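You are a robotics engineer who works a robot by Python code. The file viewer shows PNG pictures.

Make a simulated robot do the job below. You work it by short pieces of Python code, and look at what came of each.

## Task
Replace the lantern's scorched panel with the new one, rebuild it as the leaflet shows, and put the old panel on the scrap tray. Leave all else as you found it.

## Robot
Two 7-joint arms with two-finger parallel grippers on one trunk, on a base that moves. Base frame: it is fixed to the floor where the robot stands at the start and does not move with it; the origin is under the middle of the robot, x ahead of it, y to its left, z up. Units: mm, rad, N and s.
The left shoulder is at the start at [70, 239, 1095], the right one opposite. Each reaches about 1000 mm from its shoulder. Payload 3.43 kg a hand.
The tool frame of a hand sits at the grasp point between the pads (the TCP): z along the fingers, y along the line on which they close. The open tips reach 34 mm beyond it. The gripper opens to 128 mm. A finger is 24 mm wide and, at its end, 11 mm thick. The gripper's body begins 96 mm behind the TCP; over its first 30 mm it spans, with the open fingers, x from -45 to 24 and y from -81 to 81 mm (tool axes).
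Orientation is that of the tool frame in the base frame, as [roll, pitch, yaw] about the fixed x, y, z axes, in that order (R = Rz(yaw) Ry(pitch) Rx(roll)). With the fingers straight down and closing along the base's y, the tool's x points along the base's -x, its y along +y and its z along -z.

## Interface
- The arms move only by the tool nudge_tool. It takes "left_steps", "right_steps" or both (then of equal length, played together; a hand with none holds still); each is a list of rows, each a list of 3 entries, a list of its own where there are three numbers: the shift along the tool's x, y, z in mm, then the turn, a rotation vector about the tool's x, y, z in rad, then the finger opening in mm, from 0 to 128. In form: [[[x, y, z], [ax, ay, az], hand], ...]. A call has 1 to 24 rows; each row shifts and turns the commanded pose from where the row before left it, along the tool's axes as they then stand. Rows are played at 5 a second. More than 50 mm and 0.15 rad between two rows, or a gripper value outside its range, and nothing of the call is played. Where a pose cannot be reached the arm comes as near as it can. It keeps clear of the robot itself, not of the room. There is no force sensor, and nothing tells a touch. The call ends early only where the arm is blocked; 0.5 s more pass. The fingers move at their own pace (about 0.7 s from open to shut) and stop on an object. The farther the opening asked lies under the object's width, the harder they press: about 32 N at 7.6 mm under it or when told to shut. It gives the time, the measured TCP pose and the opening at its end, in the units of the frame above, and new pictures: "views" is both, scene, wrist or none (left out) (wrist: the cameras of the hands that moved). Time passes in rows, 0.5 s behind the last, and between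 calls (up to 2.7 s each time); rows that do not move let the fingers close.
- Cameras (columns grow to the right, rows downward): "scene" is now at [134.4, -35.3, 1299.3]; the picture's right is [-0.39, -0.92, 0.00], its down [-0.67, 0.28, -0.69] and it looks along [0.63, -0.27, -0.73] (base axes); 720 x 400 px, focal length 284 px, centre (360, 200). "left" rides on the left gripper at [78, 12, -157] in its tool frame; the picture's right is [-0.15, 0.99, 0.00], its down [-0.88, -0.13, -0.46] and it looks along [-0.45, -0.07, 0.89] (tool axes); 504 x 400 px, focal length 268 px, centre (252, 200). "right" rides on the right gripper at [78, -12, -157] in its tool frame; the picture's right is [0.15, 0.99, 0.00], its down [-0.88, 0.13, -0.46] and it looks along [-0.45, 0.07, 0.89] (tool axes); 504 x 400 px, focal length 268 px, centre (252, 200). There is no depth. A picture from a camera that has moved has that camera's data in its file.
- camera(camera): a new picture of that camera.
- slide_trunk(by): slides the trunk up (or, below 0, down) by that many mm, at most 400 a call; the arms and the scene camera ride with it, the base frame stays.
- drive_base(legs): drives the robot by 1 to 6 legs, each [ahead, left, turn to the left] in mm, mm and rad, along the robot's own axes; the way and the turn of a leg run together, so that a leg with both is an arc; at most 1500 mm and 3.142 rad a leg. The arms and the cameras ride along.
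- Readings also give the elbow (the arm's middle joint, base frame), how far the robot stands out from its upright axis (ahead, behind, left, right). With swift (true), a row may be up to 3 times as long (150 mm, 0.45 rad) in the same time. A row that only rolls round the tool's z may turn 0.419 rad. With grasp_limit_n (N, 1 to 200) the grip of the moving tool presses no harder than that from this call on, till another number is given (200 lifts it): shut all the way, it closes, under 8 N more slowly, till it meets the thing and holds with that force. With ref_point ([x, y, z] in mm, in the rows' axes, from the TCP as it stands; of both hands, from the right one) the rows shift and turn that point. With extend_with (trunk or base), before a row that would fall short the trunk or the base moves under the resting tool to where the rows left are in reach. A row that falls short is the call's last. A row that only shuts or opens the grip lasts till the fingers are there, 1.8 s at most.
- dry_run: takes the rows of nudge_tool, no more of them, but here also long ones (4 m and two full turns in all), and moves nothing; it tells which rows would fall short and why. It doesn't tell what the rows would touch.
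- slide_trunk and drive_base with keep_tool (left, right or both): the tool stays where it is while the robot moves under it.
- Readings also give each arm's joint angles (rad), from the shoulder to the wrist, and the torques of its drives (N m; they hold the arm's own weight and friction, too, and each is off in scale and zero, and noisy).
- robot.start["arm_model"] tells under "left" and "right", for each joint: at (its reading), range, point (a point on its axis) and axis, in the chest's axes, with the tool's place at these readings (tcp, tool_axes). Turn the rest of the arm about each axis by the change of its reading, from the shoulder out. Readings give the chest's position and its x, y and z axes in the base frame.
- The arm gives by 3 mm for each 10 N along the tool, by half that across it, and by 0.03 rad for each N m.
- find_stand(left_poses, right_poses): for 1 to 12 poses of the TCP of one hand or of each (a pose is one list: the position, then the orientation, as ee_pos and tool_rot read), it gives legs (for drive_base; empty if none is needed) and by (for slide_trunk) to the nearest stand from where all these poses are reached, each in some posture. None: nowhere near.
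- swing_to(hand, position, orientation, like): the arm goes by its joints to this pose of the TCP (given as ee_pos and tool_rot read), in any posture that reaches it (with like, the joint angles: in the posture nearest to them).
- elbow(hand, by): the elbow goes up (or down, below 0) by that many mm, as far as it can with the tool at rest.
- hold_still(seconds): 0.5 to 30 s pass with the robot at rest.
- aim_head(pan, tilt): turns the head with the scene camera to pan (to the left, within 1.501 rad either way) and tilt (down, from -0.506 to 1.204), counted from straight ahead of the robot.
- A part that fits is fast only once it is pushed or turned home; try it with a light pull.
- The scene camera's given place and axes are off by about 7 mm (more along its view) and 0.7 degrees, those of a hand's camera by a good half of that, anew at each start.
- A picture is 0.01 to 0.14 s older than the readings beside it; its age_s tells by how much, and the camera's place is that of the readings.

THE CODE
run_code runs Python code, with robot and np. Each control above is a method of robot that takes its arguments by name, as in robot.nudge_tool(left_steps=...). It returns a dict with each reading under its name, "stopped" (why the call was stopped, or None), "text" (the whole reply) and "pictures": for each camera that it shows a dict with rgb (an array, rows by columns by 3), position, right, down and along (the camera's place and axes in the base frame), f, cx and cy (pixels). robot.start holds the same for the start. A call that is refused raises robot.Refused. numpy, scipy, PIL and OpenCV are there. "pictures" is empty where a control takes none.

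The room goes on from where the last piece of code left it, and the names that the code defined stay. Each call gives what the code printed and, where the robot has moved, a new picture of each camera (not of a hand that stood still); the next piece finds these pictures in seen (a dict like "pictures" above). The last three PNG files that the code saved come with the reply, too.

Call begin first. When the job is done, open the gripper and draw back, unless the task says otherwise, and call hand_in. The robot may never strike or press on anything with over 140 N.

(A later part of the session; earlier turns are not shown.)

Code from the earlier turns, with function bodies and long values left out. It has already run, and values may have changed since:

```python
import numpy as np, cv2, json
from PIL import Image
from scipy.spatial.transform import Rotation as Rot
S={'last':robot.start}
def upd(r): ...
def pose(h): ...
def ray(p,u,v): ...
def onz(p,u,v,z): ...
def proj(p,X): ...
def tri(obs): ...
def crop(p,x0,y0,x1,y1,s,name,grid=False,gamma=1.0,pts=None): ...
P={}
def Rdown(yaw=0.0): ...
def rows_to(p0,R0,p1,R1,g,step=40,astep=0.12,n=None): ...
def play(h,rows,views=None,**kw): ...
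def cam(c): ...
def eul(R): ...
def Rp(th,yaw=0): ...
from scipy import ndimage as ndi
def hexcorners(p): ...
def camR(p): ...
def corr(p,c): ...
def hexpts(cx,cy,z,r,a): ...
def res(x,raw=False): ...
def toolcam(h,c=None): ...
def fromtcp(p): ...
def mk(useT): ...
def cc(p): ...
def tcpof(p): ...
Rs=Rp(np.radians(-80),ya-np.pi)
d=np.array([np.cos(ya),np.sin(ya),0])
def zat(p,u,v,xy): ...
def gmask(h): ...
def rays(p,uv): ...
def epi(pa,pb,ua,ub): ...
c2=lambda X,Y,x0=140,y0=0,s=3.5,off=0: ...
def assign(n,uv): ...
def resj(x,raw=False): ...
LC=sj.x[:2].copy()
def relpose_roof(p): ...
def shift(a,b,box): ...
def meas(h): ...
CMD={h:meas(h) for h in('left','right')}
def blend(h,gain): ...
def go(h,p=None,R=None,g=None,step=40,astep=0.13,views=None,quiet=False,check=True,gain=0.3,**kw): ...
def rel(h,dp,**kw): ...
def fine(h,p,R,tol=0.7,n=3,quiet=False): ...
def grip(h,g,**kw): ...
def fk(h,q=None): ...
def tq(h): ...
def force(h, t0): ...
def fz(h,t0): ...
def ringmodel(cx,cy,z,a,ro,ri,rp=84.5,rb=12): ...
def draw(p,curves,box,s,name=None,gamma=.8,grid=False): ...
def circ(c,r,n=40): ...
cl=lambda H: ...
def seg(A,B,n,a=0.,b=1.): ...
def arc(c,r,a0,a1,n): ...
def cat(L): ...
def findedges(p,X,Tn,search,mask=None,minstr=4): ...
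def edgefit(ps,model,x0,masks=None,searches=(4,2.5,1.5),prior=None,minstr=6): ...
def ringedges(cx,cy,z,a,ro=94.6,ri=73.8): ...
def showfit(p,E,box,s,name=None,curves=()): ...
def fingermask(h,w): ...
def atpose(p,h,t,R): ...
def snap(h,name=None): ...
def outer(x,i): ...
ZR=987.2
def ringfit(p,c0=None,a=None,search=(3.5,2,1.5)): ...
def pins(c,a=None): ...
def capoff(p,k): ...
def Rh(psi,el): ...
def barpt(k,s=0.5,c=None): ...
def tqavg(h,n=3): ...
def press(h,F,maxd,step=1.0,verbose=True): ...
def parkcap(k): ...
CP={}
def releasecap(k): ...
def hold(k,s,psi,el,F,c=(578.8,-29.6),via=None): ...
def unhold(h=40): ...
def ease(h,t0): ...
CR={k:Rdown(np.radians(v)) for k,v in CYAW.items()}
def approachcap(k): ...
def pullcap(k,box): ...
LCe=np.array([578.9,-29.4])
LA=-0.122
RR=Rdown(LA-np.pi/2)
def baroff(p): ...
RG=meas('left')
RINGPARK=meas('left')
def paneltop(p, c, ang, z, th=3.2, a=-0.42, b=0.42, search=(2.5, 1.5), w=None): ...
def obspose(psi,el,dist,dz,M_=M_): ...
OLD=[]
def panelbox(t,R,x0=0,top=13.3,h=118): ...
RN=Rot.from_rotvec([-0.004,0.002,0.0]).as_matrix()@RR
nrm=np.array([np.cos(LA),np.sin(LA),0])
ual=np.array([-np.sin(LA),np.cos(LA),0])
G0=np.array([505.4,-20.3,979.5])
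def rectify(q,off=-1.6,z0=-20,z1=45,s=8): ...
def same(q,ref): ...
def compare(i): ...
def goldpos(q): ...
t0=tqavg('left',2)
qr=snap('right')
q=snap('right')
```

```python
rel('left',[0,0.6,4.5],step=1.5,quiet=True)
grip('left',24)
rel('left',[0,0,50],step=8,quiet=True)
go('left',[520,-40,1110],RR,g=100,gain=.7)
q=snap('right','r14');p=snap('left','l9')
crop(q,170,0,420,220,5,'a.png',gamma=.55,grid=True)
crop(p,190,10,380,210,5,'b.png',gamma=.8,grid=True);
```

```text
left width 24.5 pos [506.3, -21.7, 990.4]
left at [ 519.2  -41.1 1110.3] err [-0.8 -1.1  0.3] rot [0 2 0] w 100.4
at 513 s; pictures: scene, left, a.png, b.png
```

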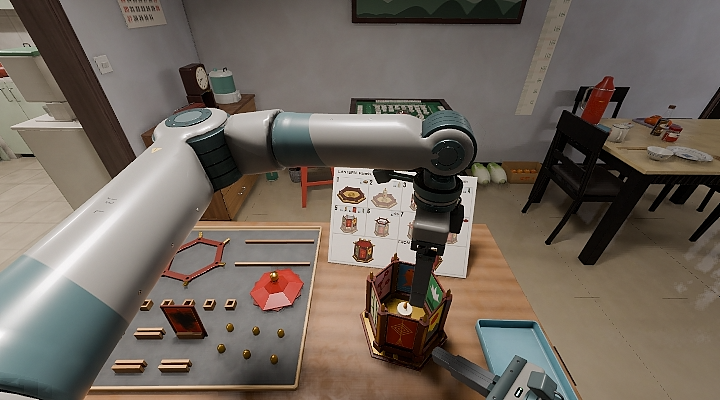

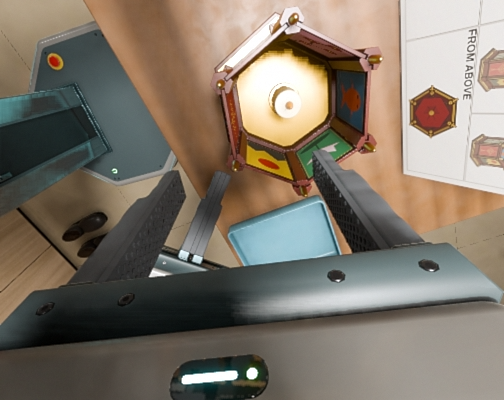

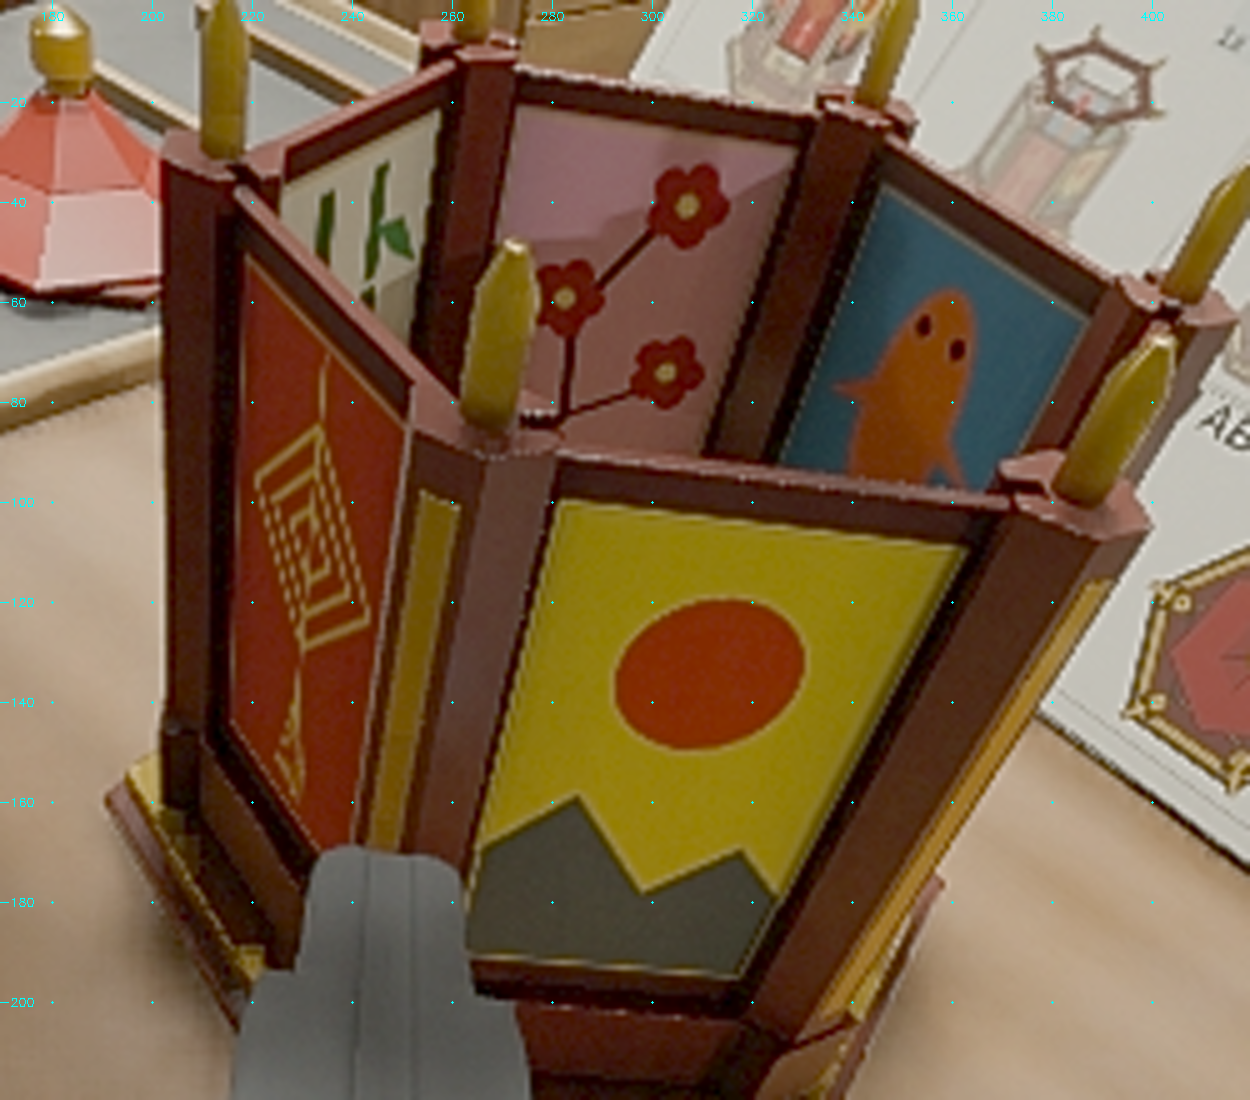

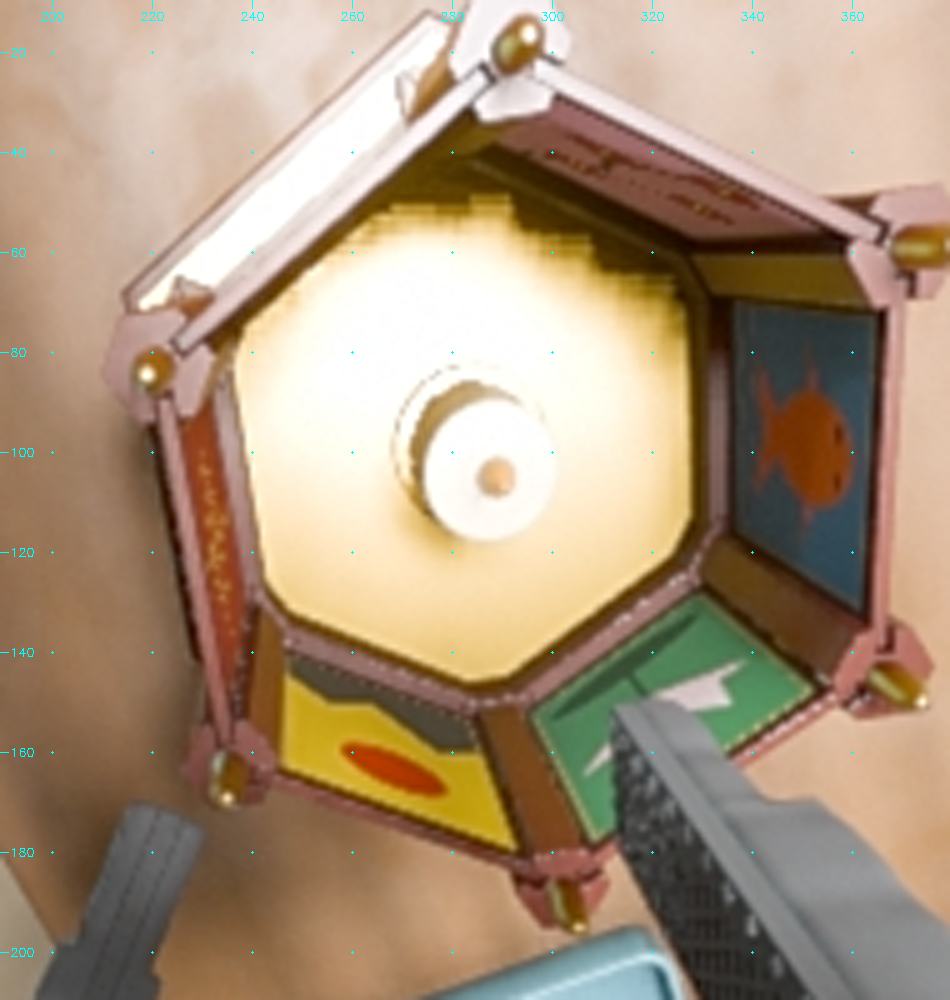

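```python
go('right',np.r_[LC,975]-d*195,Rs,step=15,astep=0.06)
grip('right',128)
go('left',[560,300,1110],RR,g=36,quiet=True)
go('left',[*RINGPARK[0][:2],1080],RR,gain=.5,quiet=True)
go('left',[*RINGPARK[0][:2],900],RR,step=25,gain=.7)
go('left',RINGPARK[0]+[0,0,1],RR,step=8,gain=.7)
def ringintool(p,x0=None,w=None,searches=(3,2,1.5),free=False):
    # pose of the ring in the tool frame: x,y,z, rx,ry,rz
    tc=toolcam('left');tc['rgb']=p['rgb']
    X0,T0=ringedges(0,0,0,0,94.4,74.0)
    Rb=Rdown(-np.pi/2).T
    def model(x,i):
        Rx=Rot.from_rotvec(x[3:6]).as_matrix()@Rb
        return (X0+[72.9,0,0])@Rx.T+x[:3],T0@Rx.T
    x0=np.array([0.3,0.3,27,0,0,0.]) if x0 is None else x0
    pr=lambda x:np.r_[(x[2]-x0[2])/1.0,(x[3:5]-x0[3:5])/0.01]*(0.3 if free else 30)
    x,e,E=edgefit(tc,model,x0,fingermask('left',p['w'] if w is None else w),searches=searches,prior=pr)
    return x,e,E
for n in('l_ringg','l_ringh','l_ringpark','l_ringpark2'):
    x,e,E=ringintool(P[n]);print(n,x.round(4),e,E[0][2].sum())
p=snap('left');x,e,E=ringintool(p);print('now',x.round(4),e,E[0][2].sum())
print(shift(P['l_ringpark2'],p,(215,95,260,145)),shift(P['l_ringpark2'],p,(420,60,490,230)))
```

```text
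right at [ 480.3 -198.3  974.7] err [-1.6  0.1 -0.3] rot [-1  4 -6] w 0.0
right width 127.8 pos [481.4, -198.7, 975.8]
left at [627.9 636.7 900.1] err [-0.   0.5  0.1] rot [-5 -2 -2] w 36.4
left at [628.1 635.2 862.2] err [ 0.2 -1.  -0.9] rot [3 3 7] w 36.4
l_ringg [ 0.455  0.452 27.012  0.003  0.    -0.003] 0.3012510247297023 174
l_ringh [ 0.362  0.383 27.013  0.003  0.    -0.002] 0.2791554001756781 173
l_ringpark [ 0.543  0.106 27.009  0.     0.    -0.   ] 0.1671037836984697 163
l_ringpark2 [ 0.138  1.514 26.998 -0.    -0.    -0.002] 0.3486939735376439 189
now [ 0.828  0.085 27.004  0.    -0.     0.007] 0.34891156322892675 197
(array([-1.083, -1.071]), 0.9824617947236326) (array([-2.215,  0.861]), 0.9960938393966613)
at 525 s; pictures: scene, right, left
```

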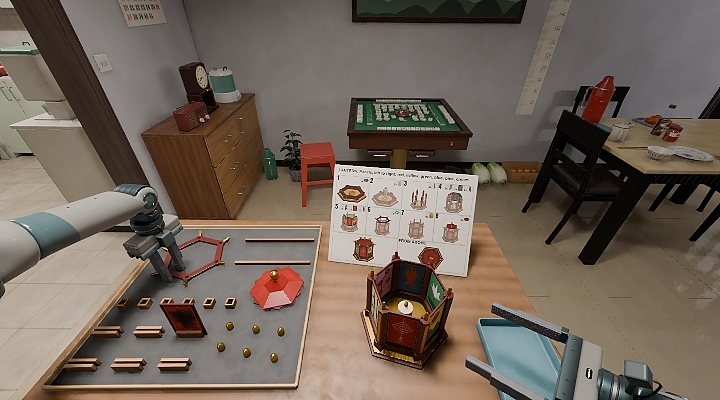

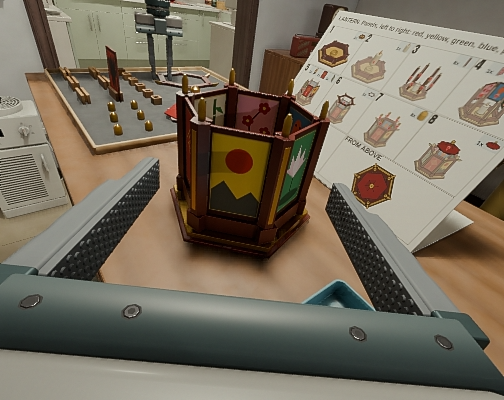

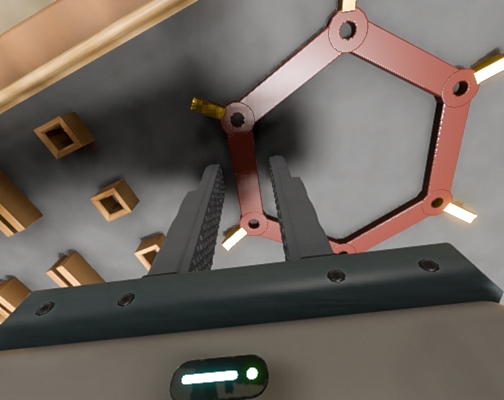

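```python
grip('left',0,grasp_limit_n=32)
g2=meas('left');print(g2[0],Rot.from_matrix(g2[1]@RR.T).as_rotvec(),'orig',RG[0],Rot.from_matrix(RG[1]@RR.T).as_rotvec())
rel('left',[0,0,25],step=5,quiet=True)
go('left',[*RINGPARK[0][:2],1100],RR,step=25,quiet=True)
go('left',[*RG[0][:2],1100],RR,step=30,gain=.7)
go('left',[*RG[0][:2],1050],RR,step=12,gain=.7)
fine('left',[*RG[0][:2],1041],RR)
p=snap('left','l_ring2');q=snap('right','r_ring2')
for pp in(P['l_ringh'],p):
    x,e,E=ringintool(pp,free=True);print(x.round(4),e,E[0][2].sum(),pp['tcp'],Rot.from_matrix(pp['R']@RR.T).as_rotvec())
Image.fromarray(np.hstack([crop(P['r_ringh'],145,20,365,170,4,None,gamma=.7),crop(q,145,20,365,170,4,None,gamma=.7)])).save('a.png')
Image.fromarray(np.hstack([crop(P['l_ringh'],200,0,490,260,3,None,gamma=.8),crop(p,200,0,490,260,3,None,gamma=.8)])).save('b.png')
```

```text
left width 17.2 pos [628.3, 636.1, 861.5]
[627.274 635.333 861.86 ] [ 0.003 -0.003  0.008] orig [ 505.289  -19.956 1014.387] [-0.005 -0.005 -0.002]
left at [ 505.5  -21.4 1099.2] err [ 0.2 -1.4 -0.8] rot [ 0 -2  0] w 17.1
left at [ 504.7  -19.7 1049.2] err [-0.6  0.2 -0.8] rot [ 0 -3  1] w 17.1
left fine 1 [ 505.2  -20.  1041.1] err [-0.1 -0.   0.1] [2 2 0]
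[ 0.676  0.936 27.197  0.008 -0.002  0.003] 0.246213687922736 173 [ 504.753  -18.98  1037.498] [-0.007 -0.002 -0.002]
[ 1.227  0.935 27.619  0.007 -0.011  0.008] 0.25188991751021084 175 [ 505.157  -19.998 1041.131] [ 0.002  0.002 -0.   ]
at 538 s; pictures: scene, left, a.png, b.png
```

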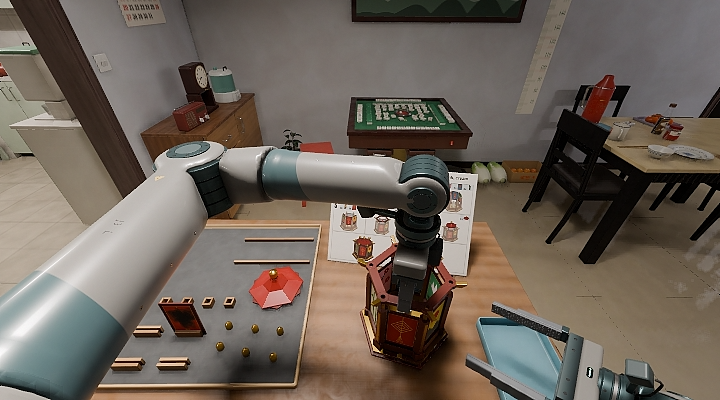

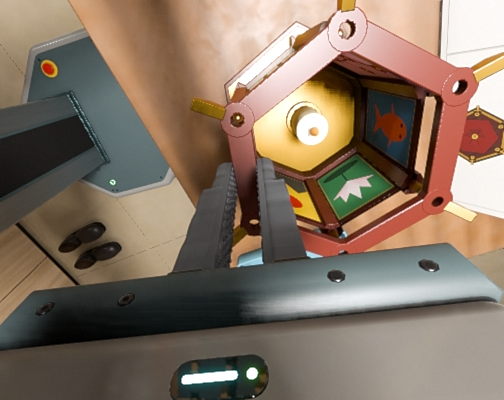

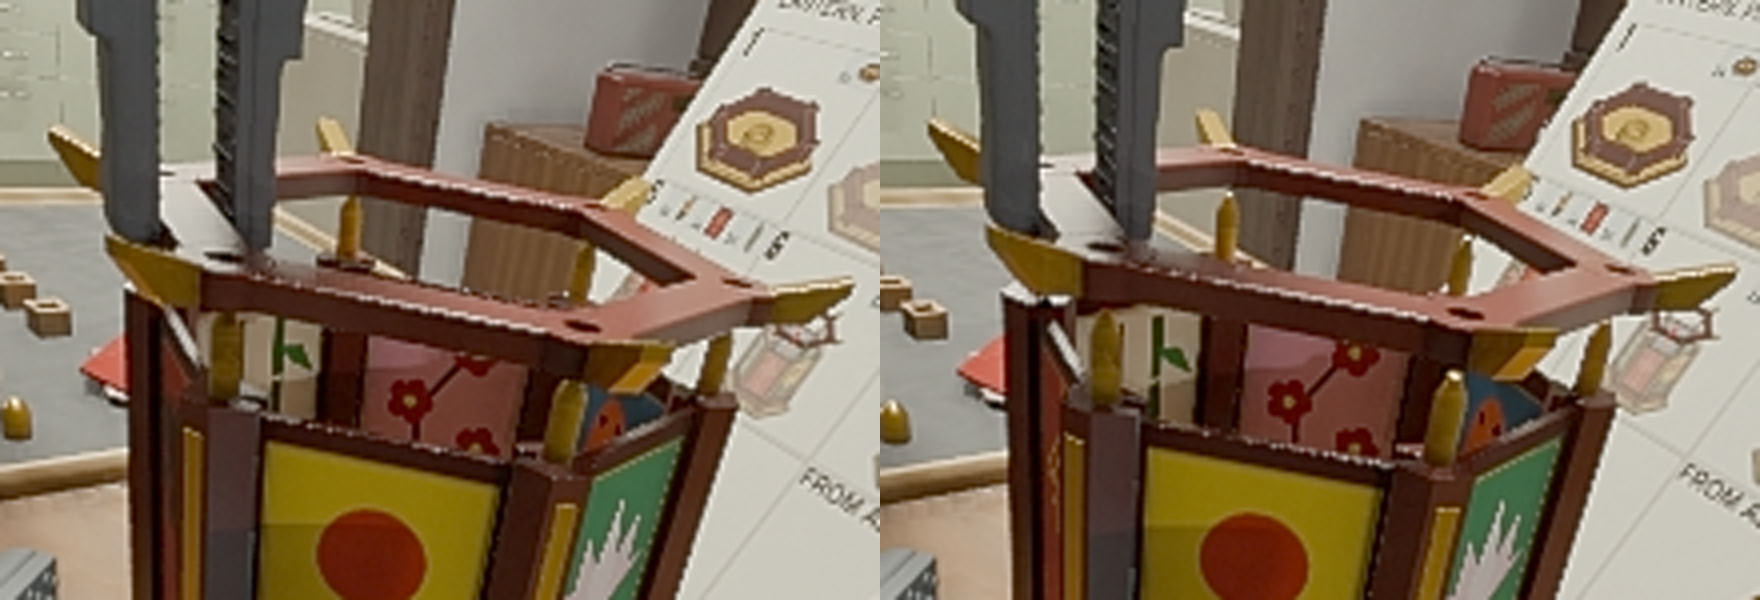

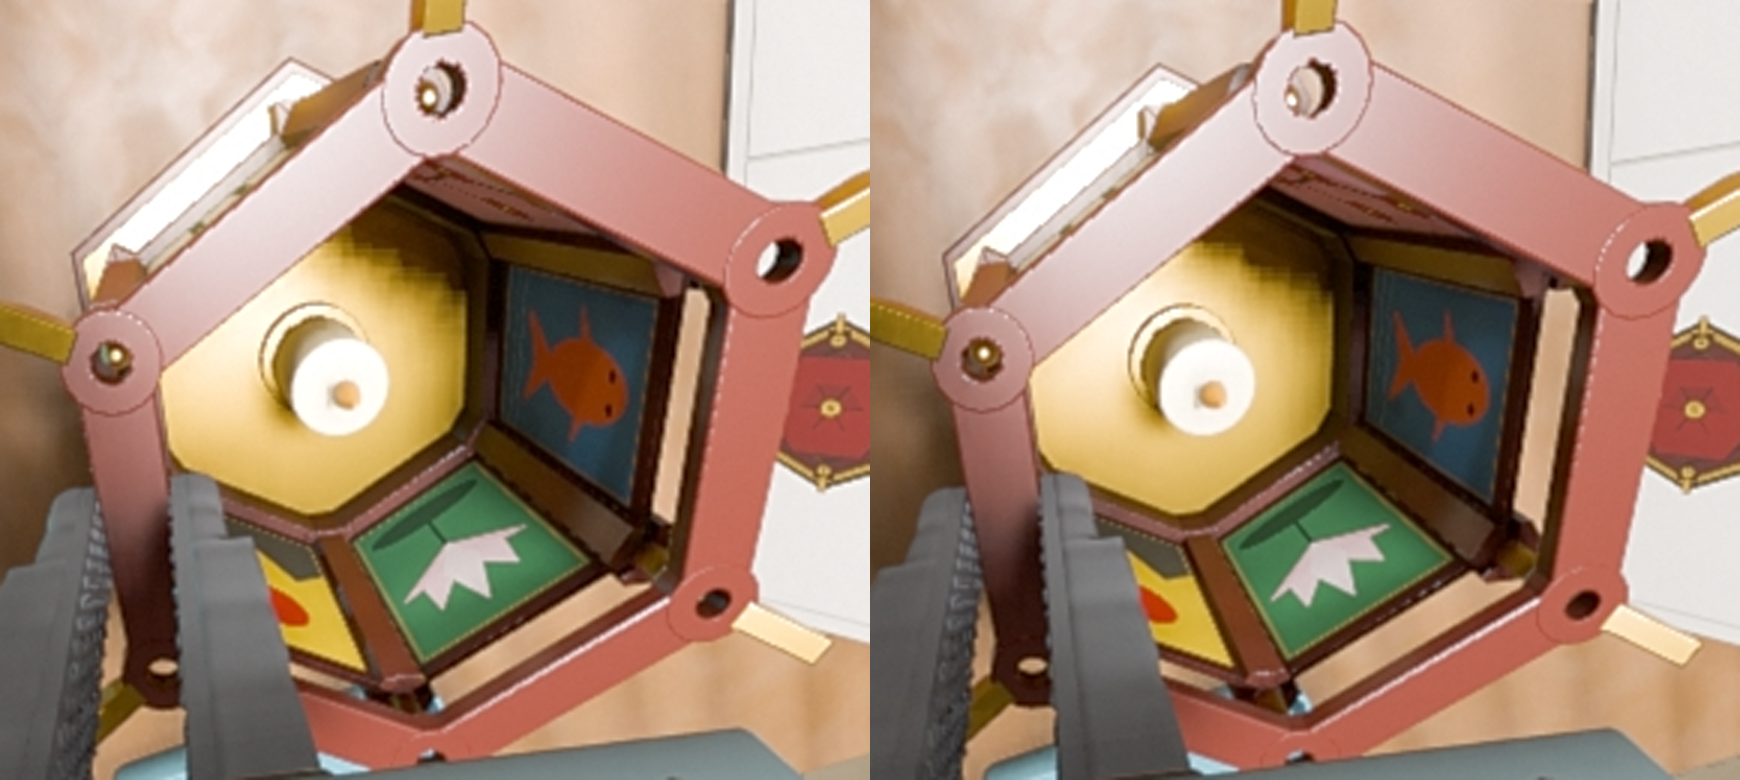

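```python
qr=snap('right');LB=(205,135,300,235)
t0,f=press('left',4,33,step=1.5)
q=snap('right');p=snap('left');print(shift(qr,q,LB))
Image.fromarray(np.hstack([crop(P['r12'],145,50,365,200,4,None,gamma=.7),crop(q,145,50,365,200,4,None,gamma=.7)])).save('a.png')
```

```text
[(1039.6, 1040.2, 0.2), (1038.1, 1039.3, 0.4), (1036.6, 1037.6, -0.1), (1035.1, 1034.8, -1.0), (1033.6, 1034.3, -0.1), (1032.1, 1032.3, 0.2), (1030.6, 1030.5, 0.1), (1029.1, 1030.2, -0.2), (1027.6, 1028.3, 0.2), (1026.1, 1027.0, -0.2), (1024.6, 1026.5, 0.1), (1023.1, 1023.7, -0.3), (1021.6, 1022.4, 0.8), (1020.1, 1019.8, 0.1), (1018.6, 1019.7, 0.5), (1017.1, 1017.0, -0.1), (1015.6, 1016.4, 0.2), (1014.1, 1014.5, -0.2), (1012.6, 1014.4, 3.4), (1011.1, 1014.3, 4.5)] [ 0.349 -0.531  4.198]
(array([ 0.073, -0.185]), 0.9919666780812807)
at 548 s; pictures: scene, left, a.png
```

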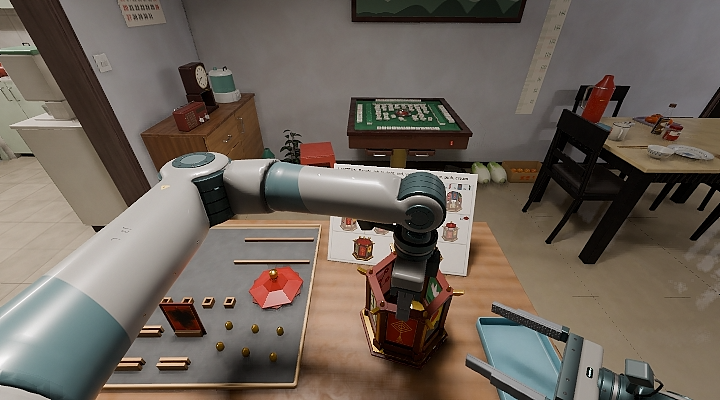

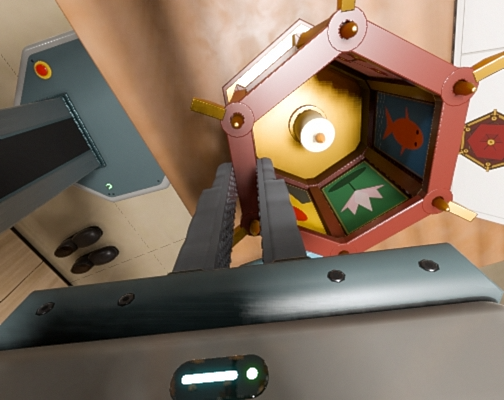

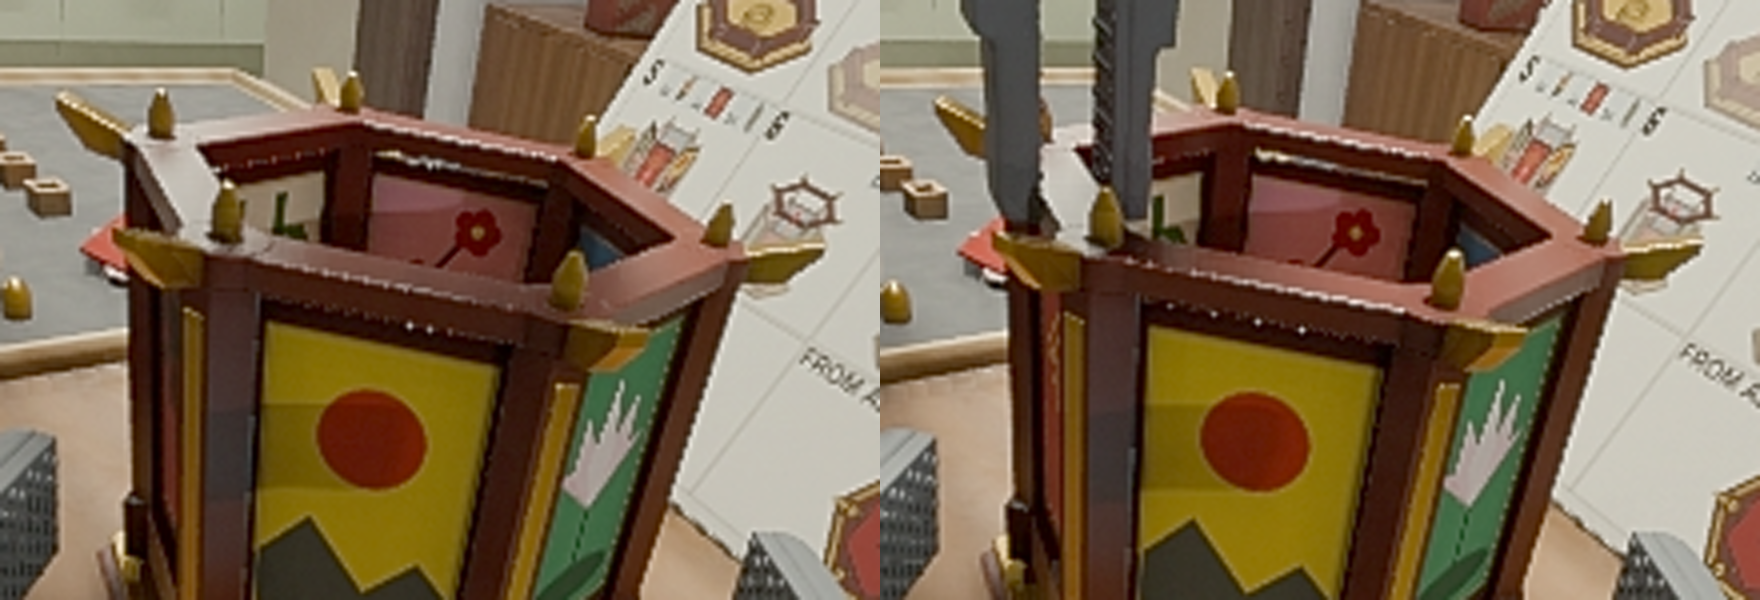

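```python
rel('left',[0,0,2.5],quiet=True)
grip('left',36)
rel('left',[0,0,40],step=8,quiet=True)
go('left',[540,-40,1120],RR,g=100,gain=.7)
p=snap('left','l10');x,e,E=edgefit(p,lambda x,i:ringedges(x[0],x[1],ZR,x[2],94.4,74.0),[*LCe,LA],fingermask('left',100),searches=(3,2,1.5));print('ring',x,e)
P['r15']=snap('right')
def capblob(p):
    # centre of the cap's gold blob in the picture
    im=p['rgb'][150:205,225:270].astype(float)
    m=(im[...,0]-im[...,2])/(im[...,0]+12)>0.42
    m=ndi.binary_fill_holes(ndi.binary_closing(m,iterations=2));l,n=ndi.label(m)
    if n==0:return None
    k=np.argmax(ndi.sum(m,l,range(1,n+1)))+1;yy,xx=np.nonzero(l==k)
    return np.array([xx.mean()+225,yy.mean()+150,len(xx)])
def fetchcap(k):
    go('left',[*CMD['left'][0][:2],1110],quiet=True)
    go('left',[*CP[k][0][:2],1080],CR[k],g=32,quiet=True)
    go('left',CP[k][0]+[0,0,40],CR[k],gain=.7,quiet=True)
    go('left',[*CP[k][0][:2],864],CR[k],step=10,gain=.7,quiet=True)
    for i in range(3):
        p=snap('left');b=capblob(p);dv=(b[:2]-CAPREF)*0.77
        o=np.array([-dv[1]*0.99-dv[0]*0.15,dv[0]*0.99-dv[1]*0.15,0])
        print('cap',k,b.round(1),'offset',o.round(1),p['tcp'].round(1))
        assert 250<b[2]<520 and np.abs(o).max()<4
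        if np.abs(o).max()<0.8:break
        rel('left',p['R']@o,quiet=True)
    grip('left',0,grasp_limit_n=32)
    assert 13.5<S['last']['left_gripper_width']<16.5
    zg=meas('left')[0][2]
    rel('left',[0,0,30],step=8,quiet=True)
    go('left',[*CP[k][0][:2],1100],quiet=True)
    return zg
B_=[capblob(P['l_park%d'%k]) for k in range(6)];print(np.array(B_))
CAPREF=np.median(np.array(B_)[:,:2],0)
k=3
zg=fetchcap(k)
go('left',[*pins(LCe)[k][:2],1100],CR[k],gain=.7,quiet=True)
go('left',[*pins(LCe)[k][:2],1084],CR[k],gain=.7,step=10)
p=snap('left');o,x,E=capoff(p,k)
Image.fromarray(np.hstack([crop(P['l_cap3hh'],200,110,300,220,8,None,gamma=.8),showfit(p,E[0],(200,110,300,220),8,None,[circ(c,11.5) for c in pins(x)])])).save('a.png')
```

```text
left width 36.2 pos [506.2, -19.0, 1013.8]
left at [ 540.9  -39.6 1120.2] err [0.9 0.4 0.2] rot [ 5  1 -2] w 99.9
ring [578.681 -29.042  -0.123] 0.31700644462213495
[[246.992 178.662 385.   ]
 [246.069 178.317 407.   ]
 [245.802 176.447 398.   ]
 [246.276 178.734 395.   ]
 [246.387 179.85  426.   ]
 [246.475 178.376 394.   ]]
cap 3 [246.8 177.7 378. ] offset [0.6 0.4 0. ] [445.2 253.8 863.9]
left width 14.9 pos [445.6, 254.0, 864.4]
left at [ 500.1  -62.3 1084.2] err [-1.3 -0.   0.2] rot [-1  0 -2] w 14.9
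ring [577.04 -29.69] e 0.1 n 96 pin foot in tool [ 0.59  0.06 97.02]
at 569 s; pictures: scene, left, a.png
```

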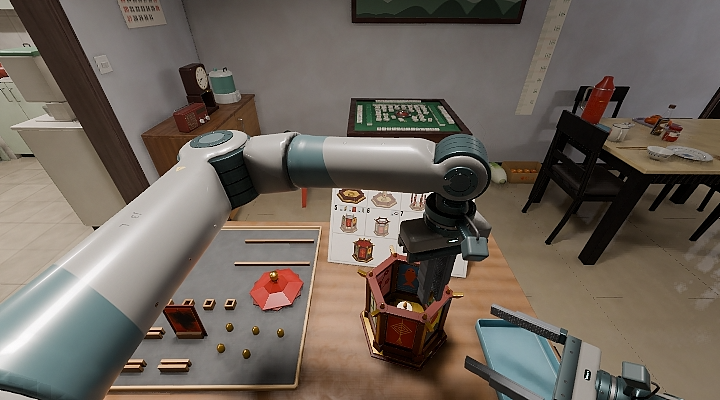

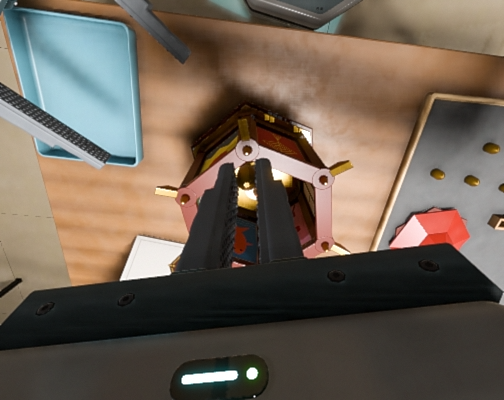

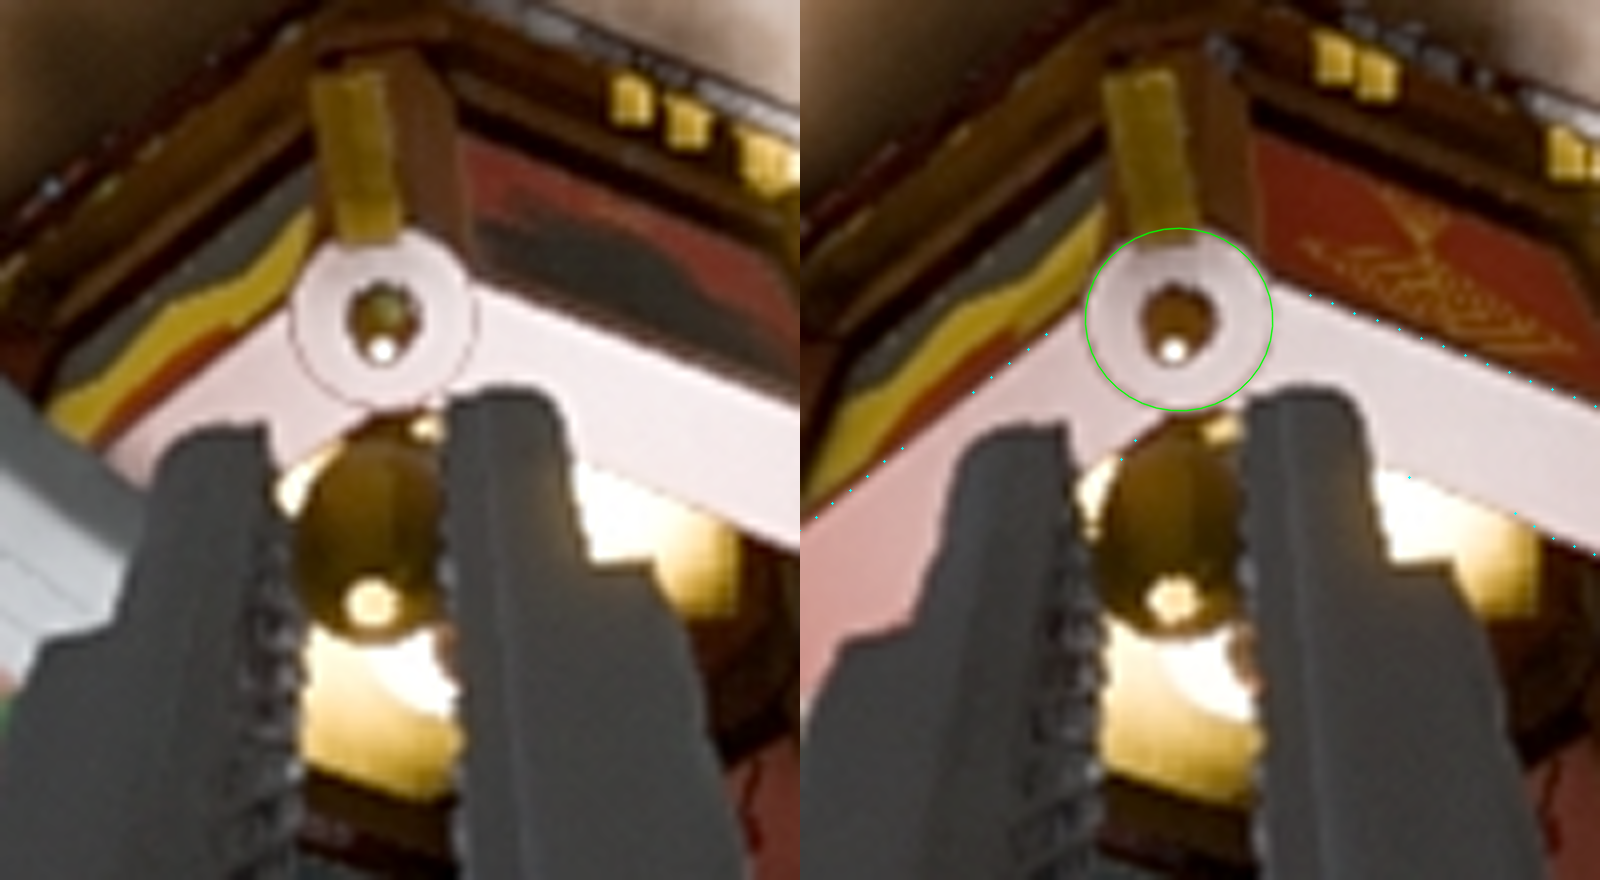

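```python
def seatcap(k,zg,F=14):
    zs=zg+(1024.2-863.2)
    go('left',[*CMD['left'][0][:2],zs+19],CR[k],step=10,gain=.5,quiet=True)
    for i in range(3):
        p=snap('left');o,x,E=capoff(p,k);e=np.array([o[0]+0.3,o[1]-0.4,0])
        if np.abs(e).max()<0.7:break
        assert np.abs(e).max()<3.5
        rel('left',p['R']@e,quiet=True)
    im=showfit(p,E[0],(200,120,300,220),6,None,[circ(c,11.5) for c in pins(x)])
    t0=tqavg('left',2);out=[]
    for i in range(30):
        st=2.0 if CMD['left'][0][2]>zs+5 else 1.0
        rel('left',[0,0,-st],quiet=True);f=force('left',t0);z=pose('left')[0][2]
        out.append((round(float(CMD['left'][0][2]-zs),1),round(float(z-zs),1),round(float(f[2]),1)))
        if f[2]>F or (f[2]>5 and z>zs+5):break
    print(out,f.round(1))
    return t0,im,z-zs
t0,im,dz=seatcap(3,zg)
q=snap('right');p=snap('left')
Image.fromarray(np.hstack([im,crop(p,200,120,300,220,6,None,gamma=.8),crop(q,160,60,260,160,6,None,gamma=.7)])).save('a.png')
```

```text
ring [578.11 -29.86] e 0.12 n 76 pin foot in tool [ 1.43  0.54 56.7 ]
ring [578.37 -29.81] e 0.11 n 70 pin foot in tool [-0.95  0.52 57.4 ]
[(16.9, 17.5, 0.1), (14.9, 14.3, 1.7), (12.9, 12.7, 1.1), (10.9, 11.2, 1.3), (8.9, 9.2, 1.3), (6.9, 7.5, 1.5), (4.9, 5.2, 0.6), (3.9, 3.6, 1.0), (2.9, 3.5, -0.5), (1.9, 2.8, 1.5), (0.9, 0.4, 0.9), (-0.1, 1.2, 0.5), (-1.1, 1.1, 3.0), (-2.1, 0.5, 4.3), (-3.1, 0.5, 6.8), (-4.1, 0.5, 10.0), (-5.1, 0.5, 11.6), (-6.1, 0.5, 14.0)] [-1.4  1.9 14. ]
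at 581 s; pictures: scene, left, a.png
```

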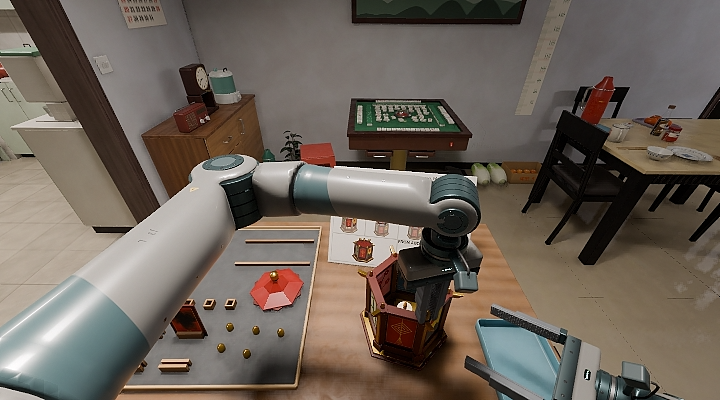

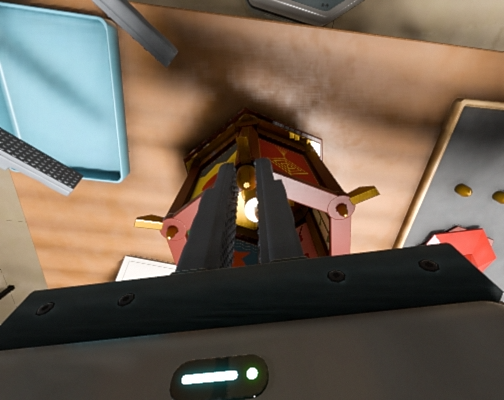

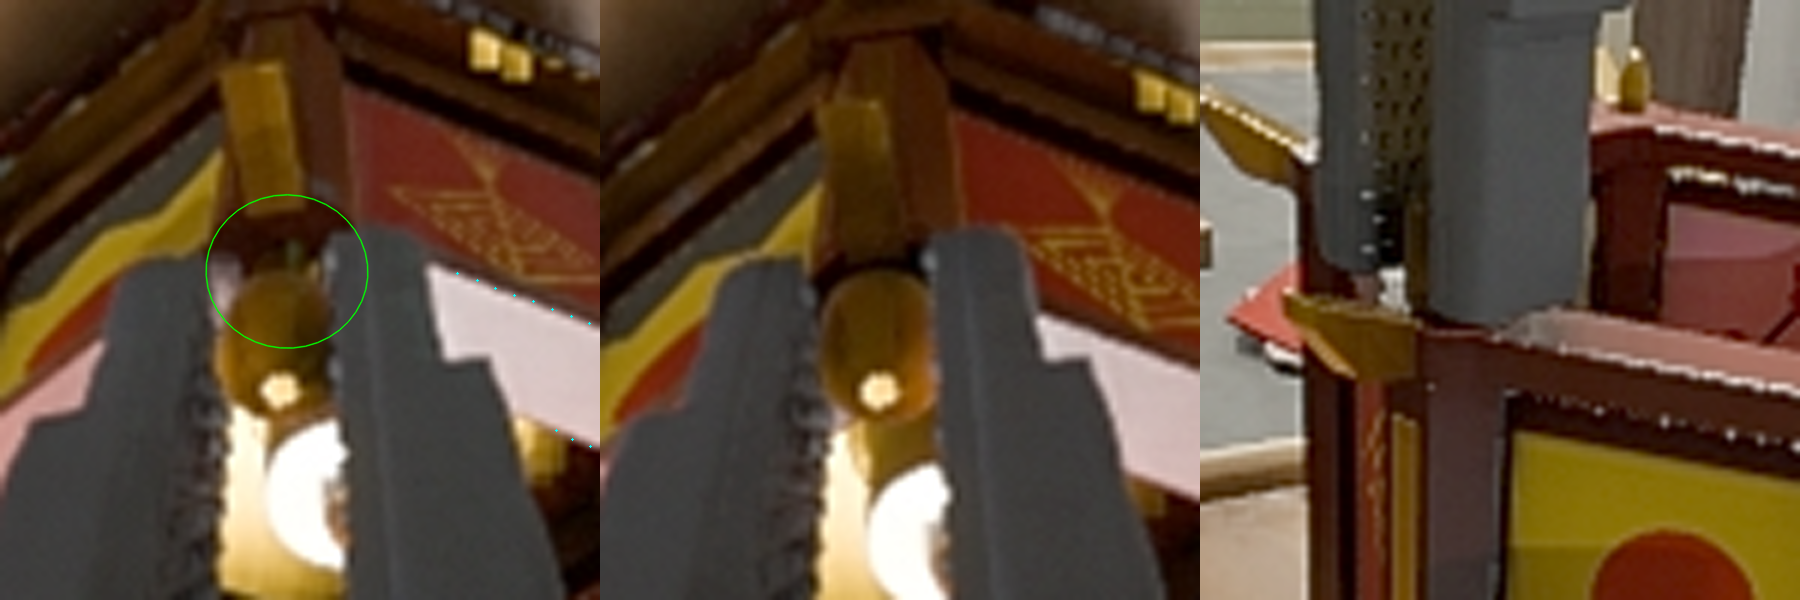

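```python
def pulltest(t0,box=(215,135,300,235),rise=1.3):
    z0=meas('left')[0][2];out=[]
    rel('left',[0,0,z0-CMD['left'][0][2]-0.5],step=2,quiet=True)
    q0=snap('right');p0=snap('left');z0=(z0+p0['tcp'][2])/2;n=0
    for i in range(6):
        rel('left',[0,0,0.8],quiet=True);n+=1;f=force('left',t0);q=snap('right');p=snap('left')
        sh=shift(q0,q,box)[0];out.append((round(float(p['tcp'][2]-z0),1),round(float(f[2]),1),sh.round(2).tolist()))
        if np.abs(sh).max()>0.5 or p['tcp'][2]-z0>2.2:break
    print(out)
    rel('left',[0,0,-0.8*n-4.5],step=1.2,quiet=True);print('pressed again',force('left',t0).round(1))
    rel('left',[0,0,4],step=2,quiet=True)
pulltest(t0)
```

```text
[(0.0, 0.7, [-0.05, 0.01]), (0.3, -2.6, [0.02, -0.2]), (1.3, -1.4, [0.28, -0.69])]
pressed again [-1.2  1.2  8.9]
at 585 s; pictures: scene
```

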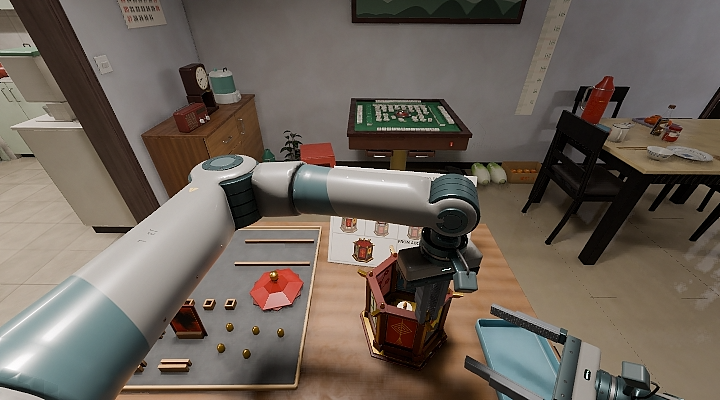

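```python
def leavecap():
    grip('left',28)
    rel('left',[0,0,35],step=8,quiet=True)
    go('left',[*CMD['left'][0][:2],1110],quiet=True)
leavecap()
def docap(k,box):
    zg=fetchcap(k)
    go('left',[*pins(LCe)[k][:2],1100],CR[k],gain=.7,quiet=True)
    go('left',[*pins(LCe)[k][:2],1075],CR[k],gain=.7,step=10,quiet=True)
    p=snap('left');o,x,E=capoff(p,k)
    a=showfit(p,E[0],(200,120,300,220),6,None,[circ(c,11.5) for c in pins(x)])
    assert np.abs(o[:2]).max()<4
    t0,im,dz=seatcap(k,zg)
    assert dz<2.2,'cap not down'
    pulltest(t0,box)
    leavecap()
    return np.hstack([a,im])
i1=docap(4,(215,135,300,235))
i2=docap(2,(165,110,260,200))
q=snap('right')
Image.fromarray(np.vstack([i1,i2])).save('a.png');crop(q,145,50,365,200,6,'b.png',gamma=.7);
```

```text
left width 28.0 pos [500.7, -63.5, 1026.6]
cap 4 [248.5 178.7 404. ] offset [-0.4  1.6  0. ] [444.2 322.3 864.5]
cap 4 [246.  178.4 418. ] offset [ 0.1 -0.2  0. ] [446.4 321.5 863.8]
left width 14.7 pos [447.3, 321.5, 863.7]
ring [578.64 -28.18] e 0.19 n 145 pin foot in tool [-0.17  0.36 87.15]
ring [578.91 -30.21] e 0.17 n 135 pin foot in tool [ 0.57  0.8  57.96]
ring [578.55 -28.87] e 0.21 n 138 pin foot in tool [-0.43  0.98 57.16]
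[(17.6, 19.4, 1.4), (15.6, 16.8, 1.1), (13.6, 13.7, 0.9), (11.6, 11.7, 1.5), (9.6, 9.7, 1.9), (7.6, 7.6, 1.1), (5.6, 7.5, 2.0), (3.6, 4.7, 1.2), (2.6, 2.5, 1.5), (1.6, 2.4, 1.2), (0.6, 1.0, 0.9), (-0.4, 1.3, 1.1), (-1.4, 0.8, 2.7), (-2.4, 0.8, 5.7), (-3.4, 0.8, 8.0), (-4.4, 0.7, 9.3), (-5.4, 0.7, 11.3), (-6.4, 0.7, 13.1), (-7.4, 0.7, 16.0)] [-0.2  0.1 16. ]
[(0.7, -0.5, [-0.21, -0.18]), (0.7, -1.8, [-0.05, -0.32]), (0.9, -2.8, [0.05, -0.46]), (1.9, -2.0, [0.4, -1.53])]
pressed again [0.1 0.4 9.5]
left width 28.0 pos [570.6, -112.1, 1026.2]
cap 2 [246.2 177.4 384. ] offset [0.8 0.1 0. ] [499.9 392.1 863. ]
cap 2 [246.4 177.4 388. ] offset [0.8 0.2 0. ] [499.7 392.  863.2]
cap 2 [247.  178.8 379. ] offset [-0.3  0.5  0. ] [498.4 392.1 865. ]
left width 14.9 pos [499.1, 392.2, 864.9]
ring [578.79 -28.56] e 0.15 n 86 pin foot in tool [ 0.7   0.48 88.16]
ring [578.21 -29.4 ] e 0.13 n 74 pin foot in tool [ 0.69  0.88 57.7 ]
ring [579.35 -30.22] e 0.2 n 71 pin foot in tool [-0.01  0.35 57.72]
[(17.0, 17.2, 1.0), (15.0, 15.0, 1.0), (13.0, 13.8, 0.9), (11.0, 12.7, 1.2), (9.0, 9.1, 0.8), (7.0, 6.6, 1.6), (5.0, 5.4, 1.1), (4.0, 4.0, 0.7), (3.0, 3.9, 0.4), (2.0, 2.9, 0.8), (1.0, 2.0, 0.9), (-0.0, 1.1, 1.3), (-1.0, -0.1, -0.3), (-2.0, -2.3, 1.5), (-3.0, -2.0, 4.9), (-4.0, -2.1, 6.4), (-5.0, -2.1, 8.7), (-6.0, -1.1, 11.6), (-7.0, -1.1, 13.5), (-8.0, -1.2, 16.1)] [-1.2  1.2 16.1]
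[(0.1, -0.3, [-0.01, 0.06]), (0.8, -3.2, [-0.01, -0.03]), (1.1, -2.7, [0.02, -0.09]), (0.7, -3.5, [0.05, -0.17]), (2.5, -3.1, [0.19, -0.63])]
pressed again [-0.8  0.6 10.9]
left width 27.8 pos [511.0, 23.4, 1023.4]
at 661 s; pictures: scene, left, a.png, b.png
```

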